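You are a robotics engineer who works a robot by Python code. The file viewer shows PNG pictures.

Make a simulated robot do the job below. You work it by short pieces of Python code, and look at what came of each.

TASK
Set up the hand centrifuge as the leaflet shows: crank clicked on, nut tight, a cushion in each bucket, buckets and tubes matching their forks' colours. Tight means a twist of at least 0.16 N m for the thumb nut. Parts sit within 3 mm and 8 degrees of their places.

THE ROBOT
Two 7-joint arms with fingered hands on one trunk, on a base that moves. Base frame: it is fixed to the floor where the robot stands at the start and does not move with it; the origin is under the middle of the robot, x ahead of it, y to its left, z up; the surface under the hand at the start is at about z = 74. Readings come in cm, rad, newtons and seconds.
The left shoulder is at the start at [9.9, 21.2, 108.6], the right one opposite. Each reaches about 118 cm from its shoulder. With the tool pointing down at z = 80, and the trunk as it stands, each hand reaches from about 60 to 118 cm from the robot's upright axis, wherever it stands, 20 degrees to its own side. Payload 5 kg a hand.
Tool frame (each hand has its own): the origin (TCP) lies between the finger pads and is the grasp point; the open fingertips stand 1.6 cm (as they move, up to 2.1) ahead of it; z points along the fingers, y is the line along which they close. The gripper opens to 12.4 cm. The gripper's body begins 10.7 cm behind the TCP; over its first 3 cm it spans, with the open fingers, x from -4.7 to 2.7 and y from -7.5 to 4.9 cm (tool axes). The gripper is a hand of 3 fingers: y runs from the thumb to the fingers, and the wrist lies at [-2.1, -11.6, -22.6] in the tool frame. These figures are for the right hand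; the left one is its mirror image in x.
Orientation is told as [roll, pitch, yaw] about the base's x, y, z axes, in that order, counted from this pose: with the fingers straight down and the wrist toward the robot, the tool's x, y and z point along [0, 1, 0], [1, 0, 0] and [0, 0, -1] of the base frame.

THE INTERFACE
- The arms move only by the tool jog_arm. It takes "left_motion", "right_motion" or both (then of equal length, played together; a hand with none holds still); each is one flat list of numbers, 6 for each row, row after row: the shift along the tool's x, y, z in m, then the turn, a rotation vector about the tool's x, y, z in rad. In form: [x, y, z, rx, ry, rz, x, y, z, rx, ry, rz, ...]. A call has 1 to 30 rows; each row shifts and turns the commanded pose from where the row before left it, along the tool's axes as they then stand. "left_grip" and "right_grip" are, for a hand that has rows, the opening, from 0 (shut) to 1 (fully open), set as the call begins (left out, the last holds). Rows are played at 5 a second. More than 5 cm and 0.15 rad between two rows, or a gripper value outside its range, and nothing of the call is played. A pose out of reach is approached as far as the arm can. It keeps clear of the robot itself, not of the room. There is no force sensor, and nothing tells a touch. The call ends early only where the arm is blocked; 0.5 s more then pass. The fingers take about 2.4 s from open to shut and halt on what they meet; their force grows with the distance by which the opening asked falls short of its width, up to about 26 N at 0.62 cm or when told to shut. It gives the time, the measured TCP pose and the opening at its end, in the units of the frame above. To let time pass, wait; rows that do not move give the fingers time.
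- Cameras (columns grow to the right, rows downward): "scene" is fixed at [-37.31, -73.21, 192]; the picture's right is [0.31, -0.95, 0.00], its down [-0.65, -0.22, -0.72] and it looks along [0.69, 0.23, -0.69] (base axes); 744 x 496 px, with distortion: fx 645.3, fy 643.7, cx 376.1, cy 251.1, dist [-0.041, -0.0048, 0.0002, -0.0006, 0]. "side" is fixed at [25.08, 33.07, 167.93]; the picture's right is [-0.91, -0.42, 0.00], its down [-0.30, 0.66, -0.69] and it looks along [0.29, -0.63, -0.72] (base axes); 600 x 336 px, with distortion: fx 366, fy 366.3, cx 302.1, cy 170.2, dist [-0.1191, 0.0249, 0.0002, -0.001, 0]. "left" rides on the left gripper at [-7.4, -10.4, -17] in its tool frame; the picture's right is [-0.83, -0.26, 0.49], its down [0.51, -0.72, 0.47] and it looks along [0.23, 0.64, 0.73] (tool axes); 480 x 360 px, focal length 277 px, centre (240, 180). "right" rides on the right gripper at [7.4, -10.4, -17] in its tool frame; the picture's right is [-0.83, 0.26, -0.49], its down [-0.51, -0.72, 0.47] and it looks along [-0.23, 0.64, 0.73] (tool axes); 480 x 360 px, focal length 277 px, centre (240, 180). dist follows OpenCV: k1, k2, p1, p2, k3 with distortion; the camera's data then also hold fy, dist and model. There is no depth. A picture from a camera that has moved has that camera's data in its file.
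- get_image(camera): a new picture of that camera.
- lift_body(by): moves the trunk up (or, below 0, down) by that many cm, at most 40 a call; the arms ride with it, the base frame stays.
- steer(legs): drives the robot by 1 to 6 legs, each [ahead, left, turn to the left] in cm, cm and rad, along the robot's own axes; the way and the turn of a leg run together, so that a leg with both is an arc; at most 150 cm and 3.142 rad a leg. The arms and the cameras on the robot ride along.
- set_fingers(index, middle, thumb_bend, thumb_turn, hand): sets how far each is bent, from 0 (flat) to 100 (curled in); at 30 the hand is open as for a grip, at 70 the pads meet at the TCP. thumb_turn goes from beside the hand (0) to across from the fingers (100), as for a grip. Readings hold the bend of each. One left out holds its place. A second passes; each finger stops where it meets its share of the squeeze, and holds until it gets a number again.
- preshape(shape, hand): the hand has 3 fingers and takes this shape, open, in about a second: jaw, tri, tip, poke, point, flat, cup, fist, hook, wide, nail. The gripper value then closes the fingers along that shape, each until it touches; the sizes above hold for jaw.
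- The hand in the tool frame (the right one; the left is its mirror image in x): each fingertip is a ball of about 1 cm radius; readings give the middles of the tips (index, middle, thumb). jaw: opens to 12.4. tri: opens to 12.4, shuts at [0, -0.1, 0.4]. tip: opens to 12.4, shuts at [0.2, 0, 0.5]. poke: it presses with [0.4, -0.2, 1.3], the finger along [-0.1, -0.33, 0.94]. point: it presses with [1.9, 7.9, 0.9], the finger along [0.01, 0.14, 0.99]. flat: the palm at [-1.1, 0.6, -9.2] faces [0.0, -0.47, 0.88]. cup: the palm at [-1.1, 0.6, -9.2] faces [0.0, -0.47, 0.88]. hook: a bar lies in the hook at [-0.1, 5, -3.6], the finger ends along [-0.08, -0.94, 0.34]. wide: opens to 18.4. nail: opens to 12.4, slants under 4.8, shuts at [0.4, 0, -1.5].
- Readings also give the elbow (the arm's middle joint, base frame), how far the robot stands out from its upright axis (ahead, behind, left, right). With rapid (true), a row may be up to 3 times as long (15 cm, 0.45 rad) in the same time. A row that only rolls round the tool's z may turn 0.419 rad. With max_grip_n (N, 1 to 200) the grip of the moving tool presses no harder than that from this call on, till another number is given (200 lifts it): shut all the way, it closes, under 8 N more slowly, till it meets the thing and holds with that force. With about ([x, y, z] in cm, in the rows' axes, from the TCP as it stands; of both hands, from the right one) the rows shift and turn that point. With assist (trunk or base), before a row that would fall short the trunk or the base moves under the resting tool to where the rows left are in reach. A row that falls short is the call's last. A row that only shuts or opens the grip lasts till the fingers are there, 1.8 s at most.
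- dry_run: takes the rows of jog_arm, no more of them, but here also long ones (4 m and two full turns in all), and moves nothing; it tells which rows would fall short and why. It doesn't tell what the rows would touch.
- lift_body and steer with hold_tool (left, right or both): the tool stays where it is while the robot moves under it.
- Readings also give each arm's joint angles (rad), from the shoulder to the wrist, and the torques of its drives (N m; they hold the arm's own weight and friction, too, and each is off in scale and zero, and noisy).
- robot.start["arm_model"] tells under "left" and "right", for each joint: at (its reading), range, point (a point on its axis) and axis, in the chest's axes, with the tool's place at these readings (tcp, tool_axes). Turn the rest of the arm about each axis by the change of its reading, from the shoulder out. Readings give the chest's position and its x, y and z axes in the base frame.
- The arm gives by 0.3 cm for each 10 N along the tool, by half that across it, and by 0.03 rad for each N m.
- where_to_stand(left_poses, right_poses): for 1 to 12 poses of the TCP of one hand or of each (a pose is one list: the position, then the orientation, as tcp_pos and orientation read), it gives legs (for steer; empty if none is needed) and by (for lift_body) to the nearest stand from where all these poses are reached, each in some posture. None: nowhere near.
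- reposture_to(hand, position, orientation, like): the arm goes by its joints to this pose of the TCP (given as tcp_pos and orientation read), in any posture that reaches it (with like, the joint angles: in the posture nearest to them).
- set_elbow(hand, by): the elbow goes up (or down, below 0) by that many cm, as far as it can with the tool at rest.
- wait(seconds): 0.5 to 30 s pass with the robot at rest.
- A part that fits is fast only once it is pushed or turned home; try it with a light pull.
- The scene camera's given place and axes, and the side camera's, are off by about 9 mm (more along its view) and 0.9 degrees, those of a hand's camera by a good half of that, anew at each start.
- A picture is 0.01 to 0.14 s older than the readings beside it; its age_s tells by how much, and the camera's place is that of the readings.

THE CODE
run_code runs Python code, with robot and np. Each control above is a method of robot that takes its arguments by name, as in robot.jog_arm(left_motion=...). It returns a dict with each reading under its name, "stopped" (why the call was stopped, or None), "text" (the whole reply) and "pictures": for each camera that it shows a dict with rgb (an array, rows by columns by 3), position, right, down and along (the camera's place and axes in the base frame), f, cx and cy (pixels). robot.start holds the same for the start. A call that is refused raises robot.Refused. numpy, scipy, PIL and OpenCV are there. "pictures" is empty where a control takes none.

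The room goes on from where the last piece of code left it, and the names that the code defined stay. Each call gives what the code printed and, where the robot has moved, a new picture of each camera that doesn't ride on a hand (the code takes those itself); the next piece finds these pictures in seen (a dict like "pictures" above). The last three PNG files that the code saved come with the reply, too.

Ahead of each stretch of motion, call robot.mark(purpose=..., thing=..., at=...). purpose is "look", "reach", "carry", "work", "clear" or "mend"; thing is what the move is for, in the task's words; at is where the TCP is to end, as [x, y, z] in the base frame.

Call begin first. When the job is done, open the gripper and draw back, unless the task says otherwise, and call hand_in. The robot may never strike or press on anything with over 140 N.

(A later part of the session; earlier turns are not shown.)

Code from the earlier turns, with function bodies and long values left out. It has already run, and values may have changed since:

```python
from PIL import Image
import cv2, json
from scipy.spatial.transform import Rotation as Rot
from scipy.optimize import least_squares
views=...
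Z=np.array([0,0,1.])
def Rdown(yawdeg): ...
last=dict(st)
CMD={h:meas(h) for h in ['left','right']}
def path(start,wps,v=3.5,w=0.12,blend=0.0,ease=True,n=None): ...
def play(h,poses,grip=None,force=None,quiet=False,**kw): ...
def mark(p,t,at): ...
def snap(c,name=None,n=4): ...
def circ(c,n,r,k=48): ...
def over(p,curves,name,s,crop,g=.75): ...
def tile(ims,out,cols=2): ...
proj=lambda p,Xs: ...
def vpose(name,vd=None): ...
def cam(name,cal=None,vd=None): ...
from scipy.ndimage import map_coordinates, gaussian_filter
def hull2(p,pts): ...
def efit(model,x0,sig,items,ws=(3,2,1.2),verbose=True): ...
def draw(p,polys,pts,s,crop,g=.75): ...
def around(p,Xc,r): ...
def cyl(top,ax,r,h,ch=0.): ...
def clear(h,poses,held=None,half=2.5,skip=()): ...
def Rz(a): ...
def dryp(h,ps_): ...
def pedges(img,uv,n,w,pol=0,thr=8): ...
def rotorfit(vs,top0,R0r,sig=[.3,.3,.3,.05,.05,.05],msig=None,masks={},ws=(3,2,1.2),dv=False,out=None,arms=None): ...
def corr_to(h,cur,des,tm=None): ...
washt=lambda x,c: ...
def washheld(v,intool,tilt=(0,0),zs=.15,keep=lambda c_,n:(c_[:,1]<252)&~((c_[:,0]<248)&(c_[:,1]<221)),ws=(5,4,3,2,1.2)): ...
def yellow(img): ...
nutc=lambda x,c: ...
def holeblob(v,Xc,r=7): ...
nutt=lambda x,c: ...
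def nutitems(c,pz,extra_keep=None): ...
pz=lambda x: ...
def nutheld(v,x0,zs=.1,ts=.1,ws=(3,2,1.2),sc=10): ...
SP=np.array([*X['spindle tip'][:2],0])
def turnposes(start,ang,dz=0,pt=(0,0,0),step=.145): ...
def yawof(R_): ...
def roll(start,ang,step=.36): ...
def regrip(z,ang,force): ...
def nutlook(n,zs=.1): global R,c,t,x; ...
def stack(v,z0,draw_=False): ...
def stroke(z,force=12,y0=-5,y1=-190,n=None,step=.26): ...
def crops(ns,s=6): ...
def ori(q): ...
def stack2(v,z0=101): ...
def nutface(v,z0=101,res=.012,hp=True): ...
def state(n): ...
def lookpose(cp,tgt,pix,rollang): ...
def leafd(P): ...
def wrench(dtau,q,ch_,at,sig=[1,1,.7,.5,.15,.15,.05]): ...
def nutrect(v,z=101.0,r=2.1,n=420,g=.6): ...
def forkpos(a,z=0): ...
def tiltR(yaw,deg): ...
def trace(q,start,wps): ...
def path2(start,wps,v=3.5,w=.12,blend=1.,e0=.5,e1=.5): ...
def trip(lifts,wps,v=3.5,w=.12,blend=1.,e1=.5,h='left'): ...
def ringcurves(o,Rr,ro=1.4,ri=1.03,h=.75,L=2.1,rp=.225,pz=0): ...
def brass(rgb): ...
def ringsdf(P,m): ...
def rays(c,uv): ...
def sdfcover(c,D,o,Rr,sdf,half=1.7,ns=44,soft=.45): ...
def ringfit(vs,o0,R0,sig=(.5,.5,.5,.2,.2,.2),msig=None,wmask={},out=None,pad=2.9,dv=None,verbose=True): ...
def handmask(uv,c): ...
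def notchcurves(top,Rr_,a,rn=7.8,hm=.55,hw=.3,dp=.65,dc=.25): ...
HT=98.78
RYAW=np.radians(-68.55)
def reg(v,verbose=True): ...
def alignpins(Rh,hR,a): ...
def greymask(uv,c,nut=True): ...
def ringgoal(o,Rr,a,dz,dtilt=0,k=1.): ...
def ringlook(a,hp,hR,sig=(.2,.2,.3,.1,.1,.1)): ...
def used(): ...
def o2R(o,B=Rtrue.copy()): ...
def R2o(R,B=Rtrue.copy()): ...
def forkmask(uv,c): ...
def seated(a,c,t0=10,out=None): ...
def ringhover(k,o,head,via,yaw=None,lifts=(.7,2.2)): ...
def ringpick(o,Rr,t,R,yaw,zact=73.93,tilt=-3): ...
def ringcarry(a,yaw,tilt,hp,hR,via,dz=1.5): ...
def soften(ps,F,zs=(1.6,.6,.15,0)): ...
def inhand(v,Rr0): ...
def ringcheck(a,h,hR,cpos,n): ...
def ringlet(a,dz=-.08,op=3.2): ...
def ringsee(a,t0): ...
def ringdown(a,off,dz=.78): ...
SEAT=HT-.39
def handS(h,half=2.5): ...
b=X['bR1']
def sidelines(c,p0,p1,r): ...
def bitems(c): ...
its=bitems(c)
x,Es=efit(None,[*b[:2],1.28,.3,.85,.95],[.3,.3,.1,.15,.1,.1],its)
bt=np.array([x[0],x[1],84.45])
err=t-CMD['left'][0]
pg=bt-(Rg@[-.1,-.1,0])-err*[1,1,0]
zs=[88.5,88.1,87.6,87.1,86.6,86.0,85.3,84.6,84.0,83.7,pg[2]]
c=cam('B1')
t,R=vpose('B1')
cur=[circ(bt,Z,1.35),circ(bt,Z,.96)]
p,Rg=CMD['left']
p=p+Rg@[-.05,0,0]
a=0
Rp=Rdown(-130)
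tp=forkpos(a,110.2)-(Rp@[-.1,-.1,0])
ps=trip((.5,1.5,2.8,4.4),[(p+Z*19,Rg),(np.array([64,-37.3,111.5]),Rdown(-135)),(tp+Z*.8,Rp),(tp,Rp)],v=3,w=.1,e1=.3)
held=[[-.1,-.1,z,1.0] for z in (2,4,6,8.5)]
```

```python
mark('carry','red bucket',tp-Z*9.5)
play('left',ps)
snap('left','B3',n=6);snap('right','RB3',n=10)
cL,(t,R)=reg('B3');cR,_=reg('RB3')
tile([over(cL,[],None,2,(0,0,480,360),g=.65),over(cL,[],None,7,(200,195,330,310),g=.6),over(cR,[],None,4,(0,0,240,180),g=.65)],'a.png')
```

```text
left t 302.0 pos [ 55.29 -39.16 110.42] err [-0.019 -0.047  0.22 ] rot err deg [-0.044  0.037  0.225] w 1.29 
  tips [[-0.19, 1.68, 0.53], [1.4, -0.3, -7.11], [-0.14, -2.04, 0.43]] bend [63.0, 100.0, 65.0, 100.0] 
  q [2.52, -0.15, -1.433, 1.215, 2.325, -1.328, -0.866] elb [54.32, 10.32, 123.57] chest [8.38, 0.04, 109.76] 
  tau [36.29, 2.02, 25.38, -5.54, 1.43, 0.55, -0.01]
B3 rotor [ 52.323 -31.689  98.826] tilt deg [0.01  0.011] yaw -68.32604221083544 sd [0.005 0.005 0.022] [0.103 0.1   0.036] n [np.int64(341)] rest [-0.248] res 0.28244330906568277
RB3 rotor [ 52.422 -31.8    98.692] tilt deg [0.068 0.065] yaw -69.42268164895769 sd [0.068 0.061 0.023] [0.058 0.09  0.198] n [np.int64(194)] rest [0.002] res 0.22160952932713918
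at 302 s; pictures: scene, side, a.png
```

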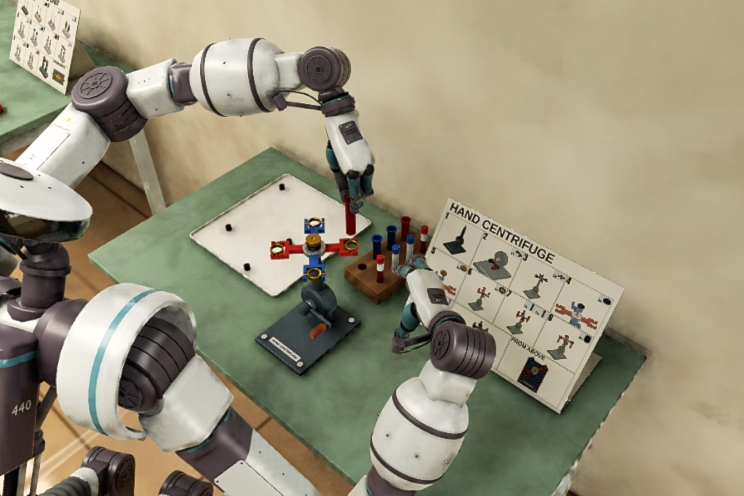

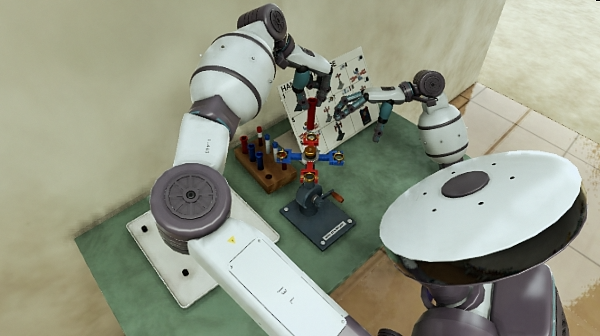

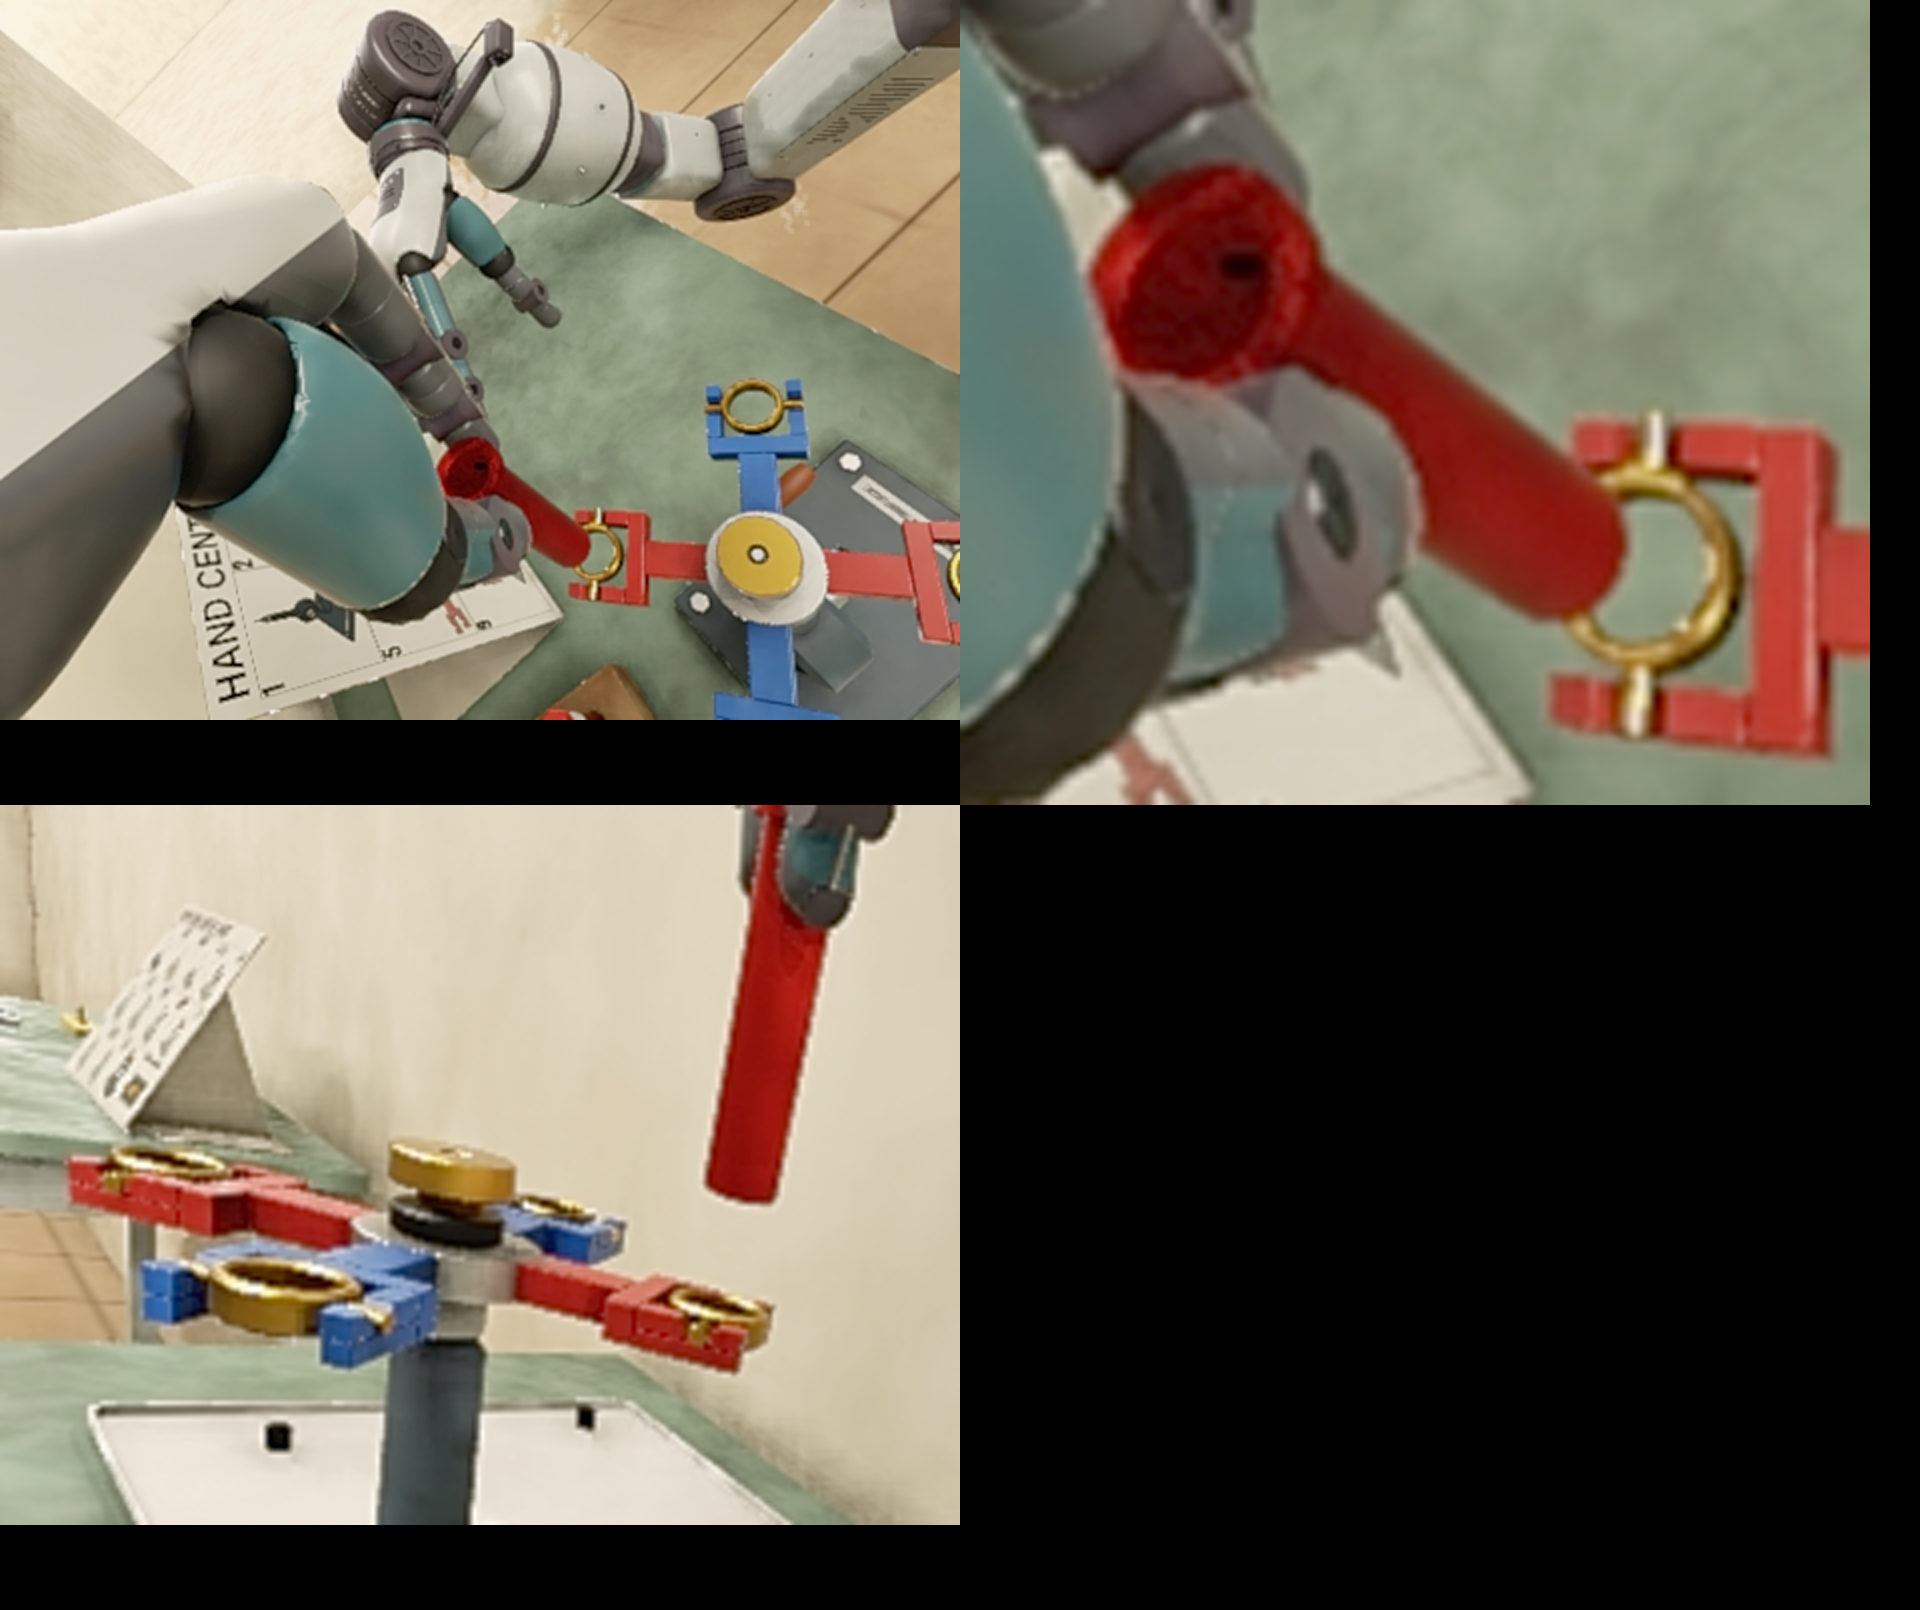

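```python
def reg(v,verbose=True):
    import io,contextlib
    b=io.StringIO();L=views[v][0]=='left'
    def mk(uv,A_):
        c=cam(v);ok=np.ones(len(uv),bool)
        for a in range(4):
            h=hull2(c,cyl(forkpos(a,HT+(HOCC[a][0])),Z,1.6,HOCC[a][0]+HOCC[a][1]));ok&=np.array([cv2.pointPolygonTest(h.astype(np.float32),(float(x),float(y)),True)<-.5 for x,y in uv])
        return ok
    with contextlib.redirect_stdout(b):
        top,Rt,_=rotorfit([v],SP+Z*HT if L else RREF[0],Rz(RYAW) if L else RREF[1],sig=[.3,.3,.3,.002,.002,.006] if L else [.1,.1,.2,.0007,.0007,.0005],ws=(4,2.5,1.5),masks={v:mk})
    if verbose: print(v,b.getvalue().strip())
    dR=Rz(RYAW)@Rt.T;c=dict(cam(v));c['position']=SP+Z*HT+dR@(c['position']-top)
    for k in('right','down','along'): c[k]=dR@c[k]
    t,R=vpose(v);return c,(SP+Z*HT+dR@(t-top),dR@R)
HOCC={a:[.1,.9] for a in range(4)}
RREF=(np.array([52.32,-31.89,98.78]),Rot.from_rotvec([0,np.radians(.2),0]).as_matrix()@Rz(np.radians(-68.65)))
THUMB=np.array([(205,235),(224,246),(238.6,248.3),(249,245.8),(260,250.6),(266,260),(267.8,269.5),(264.5,280.5),(260,288),(230,310),(150,300),(150,235)],np.float32)
def colness(rgb,col):
    a=rgb.astype(float)
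    return (a[...,0]-2.0*a[...,1]-8) if col=='R' else (a[...,2]-1.45*a[...,0]-8)
def axisof(x): 
    ax=np.array([x[3],x[4],1.]);return ax/np.linalg.norm(ax)
def rodpts(c,bot,ax,r,s0,s1,arc=True,ch=.06):
    """outline points and outward image normals of a rod: both sides, and the near arc of its bottom"""
    P=[];N=[];d=c['position']-bot;d=d-ax*(d@ax);D=np.linalg.norm(d);d/=D;e=np.cross(ax,d);k=r/D
    for s in(1,-1):
        n=k*d+s*np.sqrt(1-k*k)*e
        for h in np.linspace(s0,s1,36): P.append(bot+ax*h+r*n);N.append(n)
    T=[ax]*72
    if arc:
        sg=1 if (c['position']-bot)@ax>0 else -1
        for th in np.linspace(-1.25,1.25,20):
            n=sg*np.cos(th)*d+np.sin(th)*e;P.append(bot+(r-ch*.4)*n+ax*ch*.4);N.append(n-ax*2);T.append(np.cross(ax,n))
    P=np.array(P);uv=proj(c,P);tt=proj(c,P+np.array(T)*.05)-uv;n=np.c_[tt[:,1],-tt[:,0]];n/=np.linalg.norm(n,axis=1)[:,None]
    n*=np.sign(((proj(c,P+np.array(N)*.05)-uv)*n).sum(1))[:,None];return uv,n
def bucketfit(cams,bot0,col,L=9.5,ax0=(0,0),sig=(.5,.5,.6,.06,.06,.02,.3),s0=.15,s1=7.0,arc=True,ws=(5,3,2,1.2),r0=.97):
    x0=np.r_[bot0,ax0,r0,L];x=x0.copy();sig=np.array(sig)
    def topc(c,x):
        ax=axisof(x);uv=ori(proj(c,circ(x[:3]+ax*x[6],ax,1.37,40)))[:-1];tt=np.roll(uv,-1,0)-np.roll(uv,1,0);n=np.c_[tt[:,1],-tt[:,0]];return uv,n/np.linalg.norm(n,axis=1)[:,None]
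    def pts(i,c,x):
        uv,n=rodpts(c,x[:3],axisof(x),x[5],s0,s1,arc)
        if i==0:
            u2,n2=topc(c,x);uv=np.vstack([uv,u2]);n=np.vstack([n,n2])
        return uv,n
    for w in ws:
        D=[]
        for i,c in enumerate(cams):
            uv,n=pts(i,c,x);E,ok=pedges(c['rgb'],uv,n,w,0,12);cm=colness(c['rgb'],col)
            gi=lambda q:map_coordinates(cm,[q[:,1],q[:,0]],order=1,mode='nearest')
            ok&=(gi(E-1.6*n)>0)&(gi(E+2.2*n)<0)&(E[:,1]>2)
            if i==0:
                ok&=np.array([cv2.pointPolygonTest(THUMB,(float(u),float(v)),False)<0 for u,v in uv])
                ok[-40:]&=(n[-40:]@[.87,.5]<.1)
                hl=hull2(c,cyl(x[:3]+axisof(x)*x[6],axisof(x),1.5,.4)).astype(np.float32)
                ok[:-40]&=np.array([cv2.pointPolygonTest(hl,(float(u),float(v)),False)<0 for u,v in uv[:-40]])
            D.append((E,ok))
        def f(x):
            r=[]
            for i,(c,(E,ok)) in enumerate(zip(cams,D)):
                uv,n=pts(i,c,x);r.append(((E-uv)*n).sum(1)[ok]/.35)
            return np.concatenate(r+[(x-x0)/sig])
        s=least_squares(f,x,loss='soft_l1',x_scale=np.minimum(sig,.05));x=s.x
    sd=np.sqrt(np.diag(np.linalg.pinv(s.jac.T@s.jac)))
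    print('bottom',x[:3],'lean deg',np.degrees(x[3:5]),'r',x[5].round(3),'L',x[6].round(2),'sd',sd[:3],np.degrees(sd[3:5]),'n',[d[1].sum() for d in D],'res %.2f'%(np.median(np.abs(s.fun))*.35))
    return x,[d[0][d[1]] for d in D]
def ringpos(cams,a):
    F=Rz(RYAW+a*np.pi/2);o=forkpos(a,SEAT);return ringcurves(o,F@Rz(-np.pi/2),1.425,1.04,.78,2.2,.24)
def bshow(cams,x,Es,a,name='a.png'):
    ax=axisof(x);ims=[]
    for c,E in zip(cams,Es):
        cur=[circ(x[:3],ax,x[5]),circ(x[:3]+ax*x[6],ax,1.37)]+ringpos(cams,a)
        uv=proj(c,np.vstack(cur));lo=np.maximum(uv.min(0)-8,0);hi=uv.max(0)+8;s_=int(min(950/(hi-lo)[0],1100/(hi-lo)[1]))
        ims.append(draw(c,[proj(c,q) for q in cur]+sidelines(c,x[:3],x[:3]+ax*8,x[5]),[E],s_,(*lo,*hi),g=.6))
    tile(ims,name)
cL,(t,R)=reg('B3');cR,_=reg('RB3')
x,Es=bucketfit([cL,cR],t+R@[-.1,-.1,8.7],'R');bshow([cL,cR],x,Es,0)
print('tip off',x[:3]-forkpos(0,HT),'tip in tool',R.T@(x[:3]-t),'top in tool',R.T@(x[:3]+axisof(x)*x[6]-t))
```

```text
B3 rotor [ 52.324 -31.683  98.846] tilt deg [ 0.01  -0.015] yaw -68.32138758524806 sd [0.005 0.006 0.024] [0.105 0.101 0.037] n [np.int64(316)] rest [-0.256] res 0.26378945526798625
RB3 rotor [ 52.264 -31.872  98.732] tilt deg [ 0.215 -0.01 ] yaw -68.65885467096797 sd [0.055 0.051 0.019] [0.035 0.039 0.03 ] n [np.int64(155)] rest [-0.114] res 0.18740895754850492
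bottom [ 55.59  -38.722 101.896] lean deg [-1.523 -1.332] r 1.007 L 9.4 sd [0.008 0.01  0.011] [0.115 0.168] n [np.int64(77), np.int64(92)] res 0.11
tip off [0.293 0.25  3.116] tip in tool [-0.12  -0.472  8.45 ] top in tool [-0.172 -0.145 -0.939]
at 302 s; pictures: a.png
```

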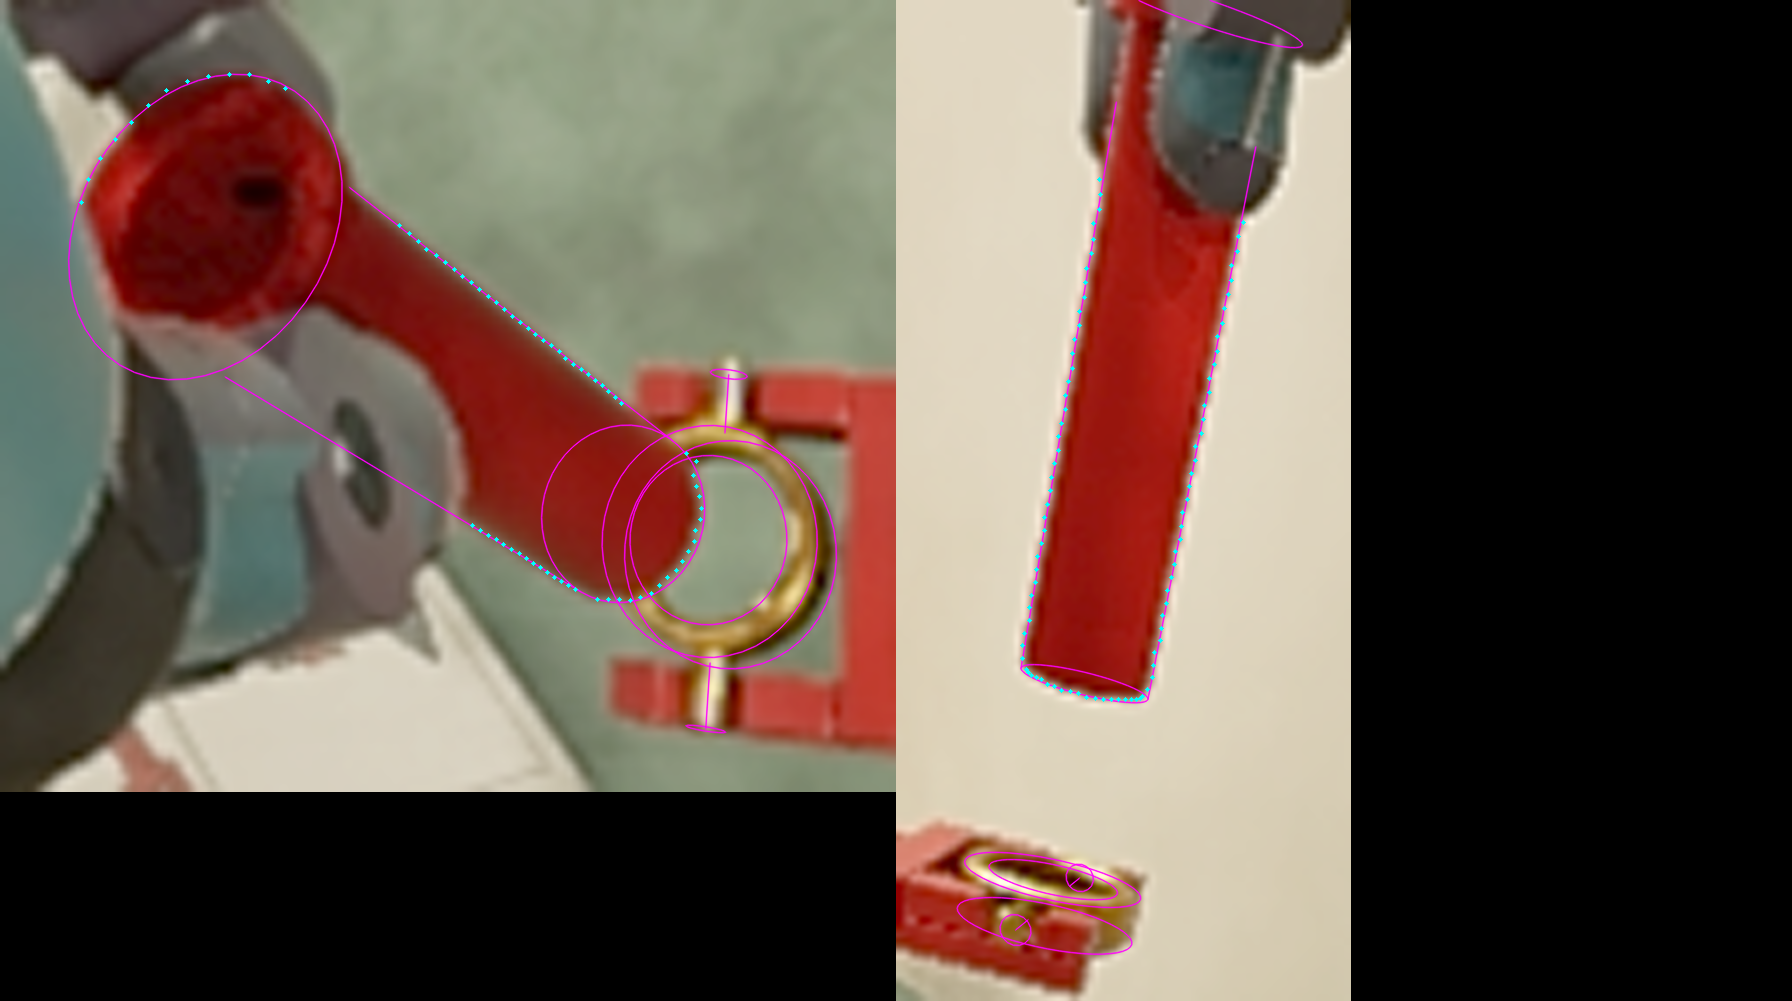

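```python
def ringat(a,c,x=None,out=None):
    F=Rz(RYAW+a*np.pi/2)
    def mk(uv,c):
        w=forkmask(uv,c)
        if x is not None:
            h=hull2(c,cyl(x[:3]+axisof(x)*9,axisof(x),1.15,9.1)).astype(np.float32);w=w*np.array([cv2.pointPolygonTest(h,(float(u),float(v)),False)<0 for u,v in uv])
        return w
    o,Rr,m,im=ringfit([c],forkpos(a,SEAT),F@Rz(-np.pi/2),(.05,.05,.002,.08,.002,.005),wmask={0:mk},verbose=False,out=out)
    print('ring off (radial,tang)',(F.T@(o-forkpos(a,SEAT))).round(3),'tilt %.1f'%np.degrees(np.arcsin((F.T@Rr[:,2])[0])));return o
def rodgoal(x,target,k=1.):
    ax=axisof(x);dR=Rot.from_rotvec(k*Rot.align_vectors([Z],[ax])[0].as_rotvec()).as_matrix()
    return corr_to('left',(x[:3],np.eye(3)),(np.array(target,float),dR))
def blook(a,col,tip,ax,arc=True,s0=.15,ws=(4,2.5,1.2),sig=(.3,.3,.3,.03,.03,.005,.05)):
    n=len(views);snap('left','B%d'%n,n=6);snap('right','RB%d'%n,n=10)
    cL,(t,R)=reg('B%d'%n);cR,_=reg('RB%d'%n);axw=R@ax
    x,Es=bucketfit([cL,cR],t+R@tip,col,L=9.4,ax0=axw[:2]/axw[2],r0=1.0,arc=arc,s0=s0,ws=ws,sig=sig);bshow([cL,cR],x,Es,a)
    print('tip off nominal',x[:3]-forkpos(a,HT),'tip in tool',R.T@(x[:3]-t),'hand err',vpose('B%d'%n)[0]-CMD['left'][0])
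    return x,cL,cR,R.T@(x[:3]-t),R.T@axisof(x)
ro=ringat(0,cL,x,'b.png');RO={0:ro}
tip=R.T@(x[:3]-t);axt=R.T@axisof(x)
goal=rodgoal(x,[ro[0],ro[1],HT+.6]);print(goal[0]-CMD['left'][0])
play('left',path(CMD['left'],[goal],v=.9,w=.02))
x,cL,cR,tip,axt=blook(0,'R',tip,axt);print('off ring',x[:3]-ro)
```

```text
ring off (radial,tang) [ 0.042 -0.092  0.   ] tilt -2.9
[-0.136 -0.124 -2.503]
left t 303.1 pos [ 55.23 -39.08 107.74] err [0.057 0.157 0.043] rot err deg [-0.38  -0.087  0.174] w 1.29 
  tips [[-0.19, 1.68, 0.53], [1.4, -0.3, -7.11], [-0.14, -2.04, 0.43]] bend [63.0, 100.0, 65.0, 100.0] 
  q [2.48, -0.129, -1.449, 1.257, 2.325, -1.278, -0.878] elb [54.87, 11.56, 121.92] chest [8.27, -0.05, 109.72] 
  tau [37.06, -0.33, 23.68, -5.64, 1.33, 0.55, -0.01]
B152 rotor [ 52.422 -31.653  98.81 ] tilt deg [-0.02   0.059] yaw -68.32686618686274 sd [0.006 0.005 0.021] [0.109 0.098 0.036] n [np.int64(296)] rest [-0.114] res 0.20916023123030422
RB152 rotor [ 52.144 -31.903  98.799] tilt deg [ 0.2   -0.033] yaw -68.65084143566862 sd [0.059 0.056 0.021] [0.043 0.037 0.028] n [np.int64(150)] rest [-0.029] res 0.17097322655086886
bottom [ 55.153 -38.932  99.315] lean deg [-0.032  0.158] r 1.006 L 9.33 sd [0.008 0.01  0.017] [0.117 0.157] n [np.int64(69), np.int64(77)] res 0.11
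tip off nominal [-0.144  0.039  0.535] tip in tool [-0.126 -0.476  8.4  ] hand err [-0.006  0.178  0.069]
off ring [-0.073  0.112  0.925]
at 303 s; pictures: scene, side, b.png, a.png
```

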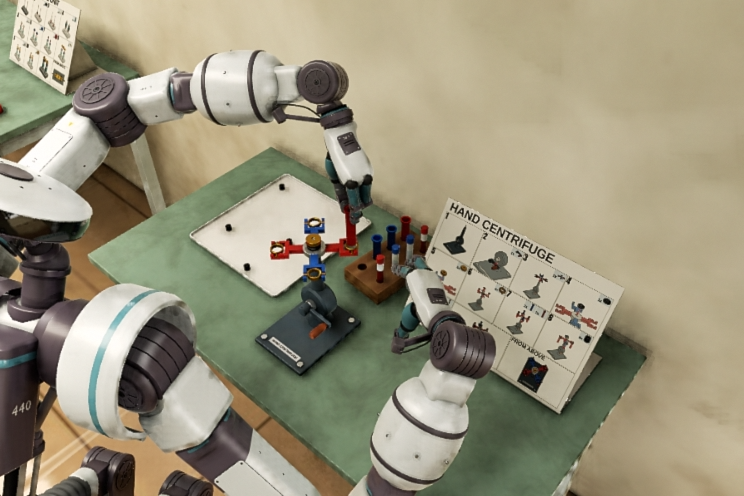

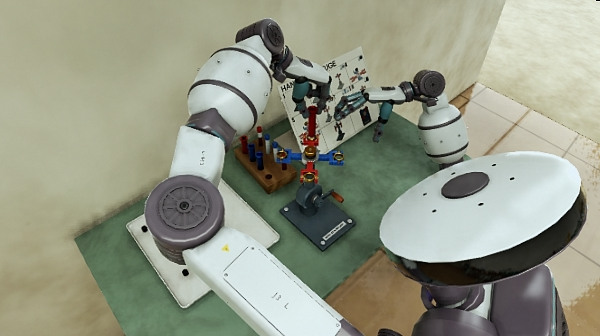

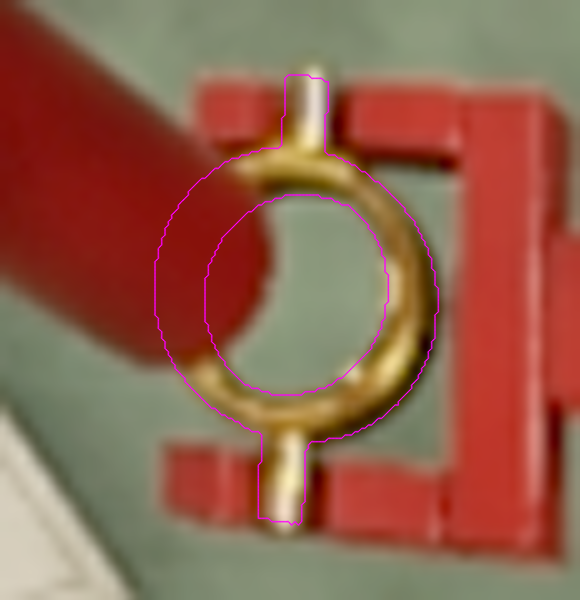

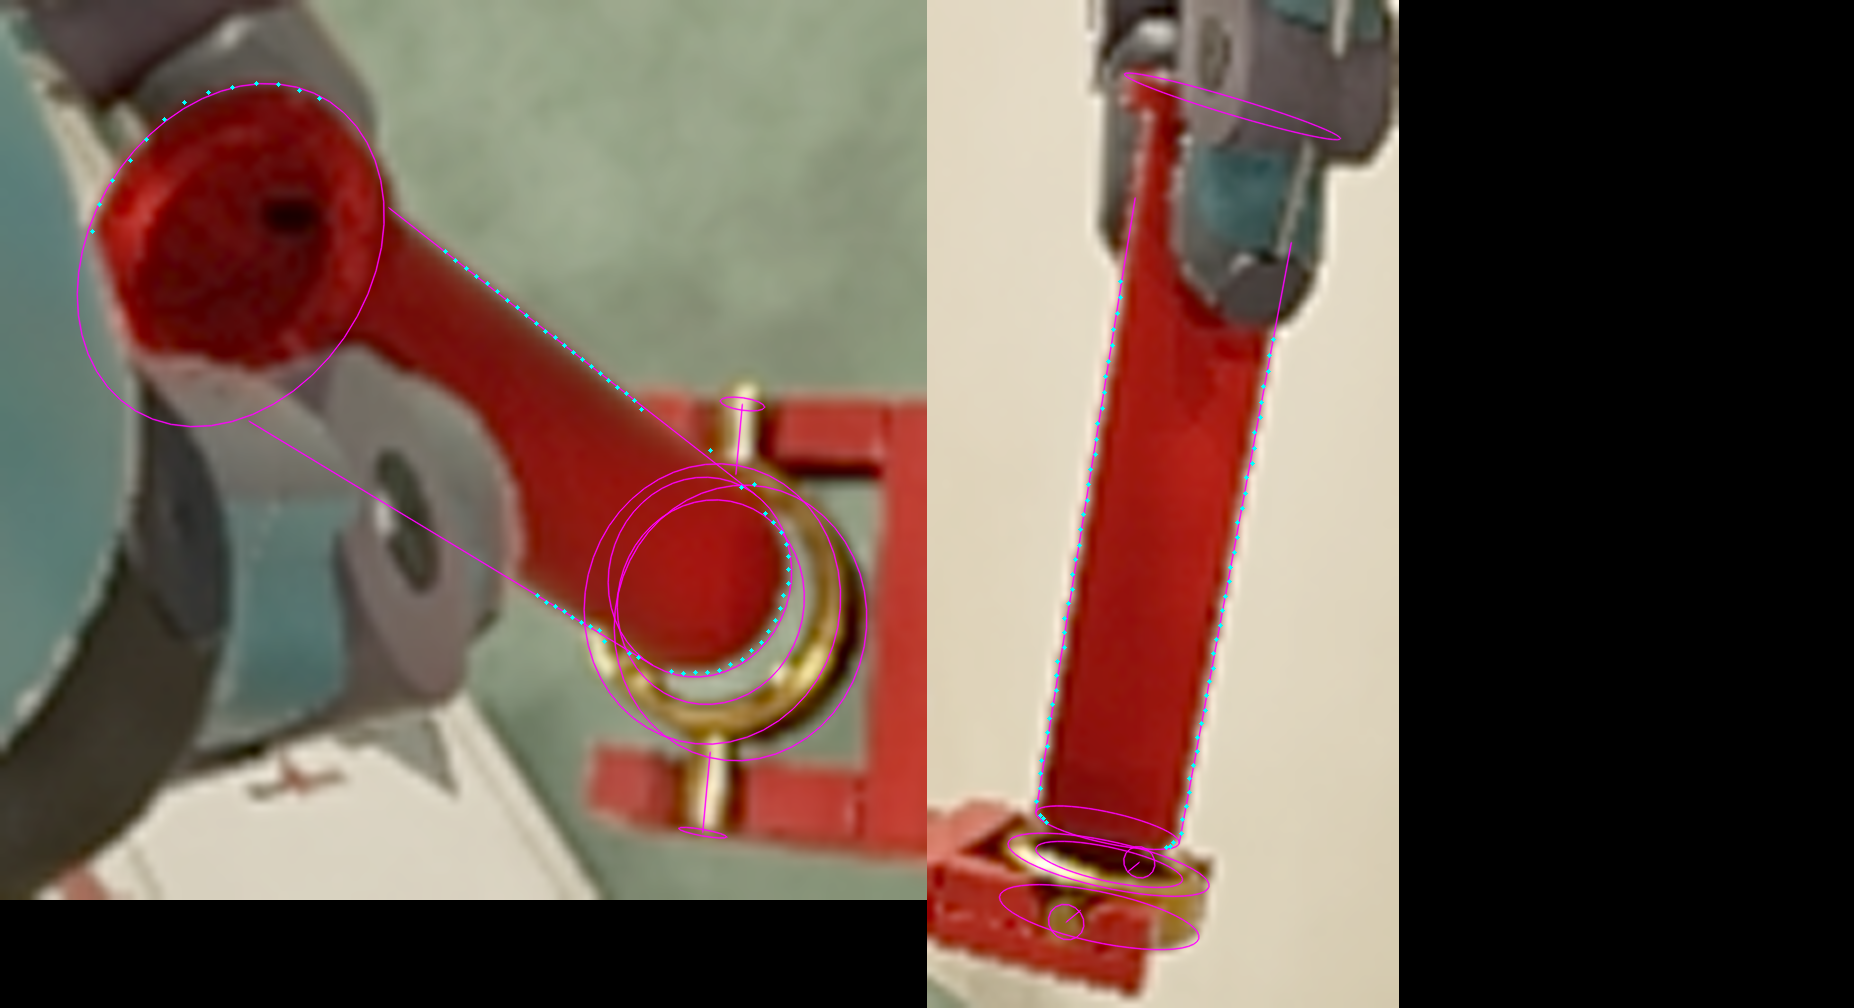

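```python
def feed(off,zs):
    p,R_=CMD['left'];d=-np.array([off[0],off[1],0])
    play('left',[(p+d*(.8 if i==0 else 1)-Z*z,R_) for i,z in enumerate(zs)])
def peek(a,r=45,dz=1.5):
    n=len(views);snap('left','B%d'%n,n=4);snap('right','RB%d'%n,n=8)
    cL,(t,R)=reg('B%d'%n);cR,_=reg('RB%d'%n);o=forkpos(a,HT)
    tile([over(cL,[],None,900//(2*r),around(cL,o+Z*dz,r),g=.6),over(cR,[],None,900//(2*r),around(cR,o+Z*dz,r),g=.6)],'a.png');return cL,cR,t,R
HOCC[0]=[10,10]
feed((-.06,.08),[.1,.3,.55,.85,1.2,1.6,2.0])
cL,cR,t,R=peek(0);print('tip',t+R@tip-forkpos(0,HT))
```

```text
left t 304.8 pos [ 55.24 -39.29 105.76] err [0.007 0.027 0.063] rot err deg [-0.306  0.001  0.17 ] w 1.29 
  tips [[-0.19, 1.68, 0.53], [1.4, -0.3, -7.11], [-0.14, -2.04, 0.43]] bend [63.0, 100.0, 65.0, 100.0] 
  q [2.452, -0.127, -1.457, 1.272, 2.302, -1.262, -0.878] elb [55.14, 11.63, 120.54] chest [8.27, -0.07, 109.72] 
  tau [36.8, 1.1, 24.55, -4.07, 1.34, 0.75, 0.13]
B154 rotor [ 52.512 -31.735  98.848] tilt deg [0.033 0.246] yaw -68.31696583389845 sd [0.007 0.007 0.026] [0.169 0.105 0.04 ] n [np.int64(248)] rest [-0.083] res 0.24432468807051289
RB154 rotor [ 52.103 -31.956  98.831] tilt deg [ 0.18  -0.076] yaw -68.64272580173783 sd [0.065 0.064 0.023] [0.059 0.041 0.029] n [np.int64(148)] rest [-0.032] res 0.15867381845497575
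tip [-0.114 -0.075 -1.466]
at 305 s; pictures: scene, side, a.png
```

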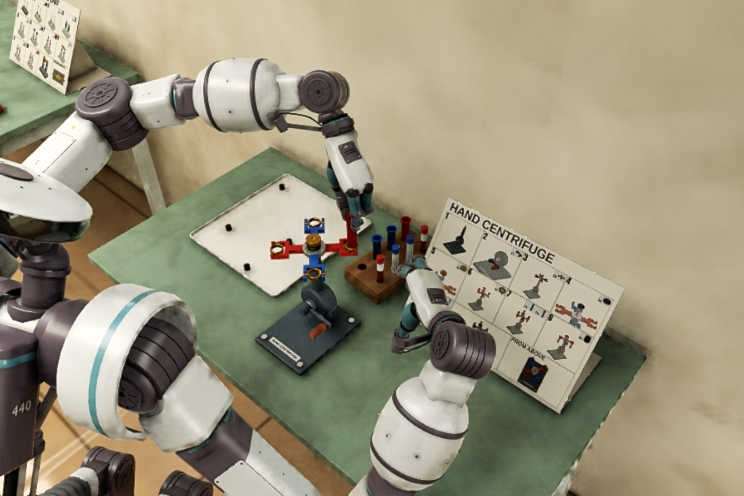

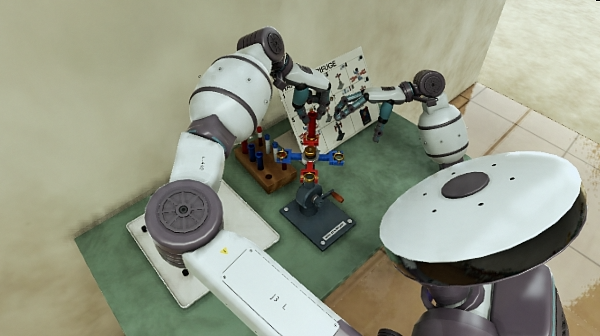

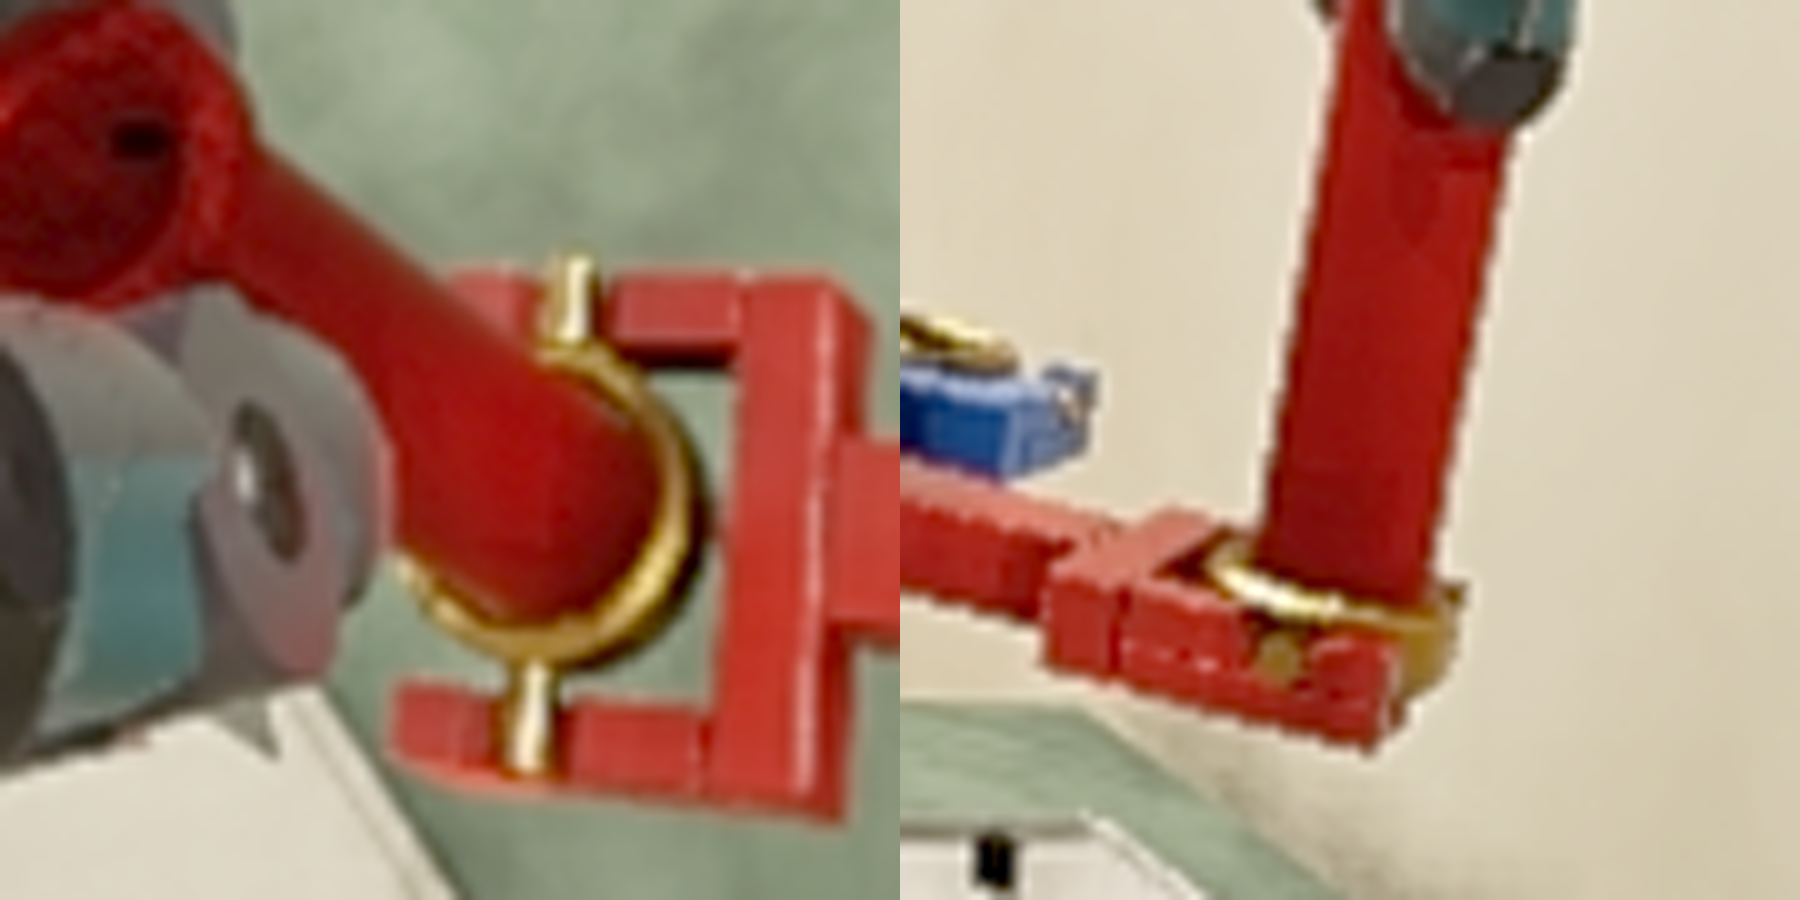

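```python
feed((-.04,-.03),[.4,1.2,2.2,3.2,4.1,4.8,5.1])
cL,cR,t,R=peek(0);im1=np.array(Image.open('a.png'))
if abs(last['left_tcp_pos'][2]-CMD['left'][0][2])<.3:
    mark('clear','red bucket',CMD['left'][0]+Z*3)
    play('left',[CMD['left']]*3,grip=3.6/12.4,force=200)
    cL,cR,t,R=peek(0,60,-1);tile([im1,np.array(Image.open('a.png'))],'a.png',1)
```

```text
left t 306.5 pos [ 55.33 -39.25 100.54] err [ 0.057  0.037 -0.057] rot err deg [-0.306  0.001  0.17 ] w 1.29 
  tips [[-0.19, 1.68, 0.53], [1.4, -0.3, -7.11], [-0.14, -2.04, 0.43]] bend [63.0, 100.0, 65.0, 100.0] 
  q [2.407, -0.115, -1.51, 1.318, 2.278, -1.199, -0.895] elb [56.14, 12.11, 118.23] chest [8.22, -0.0, 109.66] 
  tau [36.68, -0.95, 24.74, -4.11, 1.42, 0.74, 0.16]
B156 rotor [ 52.482 -31.77   98.743] tilt deg [0.335 0.472] yaw -68.70321045547604 sd [0.005 0.006 0.019] [0.127 0.158 0.038] n [np.int64(226)] rest [-0.079] res 0.21458170622395342
RB156 rotor [ 52.088 -31.952  98.817] tilt deg [ 0.221 -0.03 ] yaw -68.66105411848459 sd [0.066 0.065 0.024] [0.044 0.043 0.031] n [np.int64(138)] rest [-0.046] res 0.18078026506278966
left t 308.3 pos [ 55.35 -39.25 100.56] err [ 0.077  0.037 -0.037] rot err deg [-0.306  0.001  0.17 ] w 3.59 
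  tips [[-0.09, 2.8, 0.47], [1.21, -0.31, -5.79], [-0.08, -2.91, 0.46]] bend [57.0, 93.0, 59.0, 100.0] 
  q [2.407, -0.115, -1.51, 1.316, 2.278, -1.199, -0.895] elb [56.14, 12.11, 118.23] chest [8.21, -0.01, 109.66] 
  tau [37.96, -1.34, 25.02, -4.95, 1.41, 0.69, 0.06]
B158 rotor [ 52.482 -31.766  98.763] tilt deg [0.198 0.264] yaw -68.78169967024803 sd [0.005 0.005 0.018] [0.128 0.149 0.038] n [np.int64(237)] rest [-0.024] res 0.22598580462570494
RB158 rotor [ 52.086 -31.975  98.853] tilt deg [ 0.236 -0.133] yaw -68.6600817636097 sd [0.069 0.071 0.025] [0.068 0.052 0.031] n [np.int64(145)] rest [-0.016] res 0.18219320203194897
at 308 s; pictures: scene, side, a.png
```

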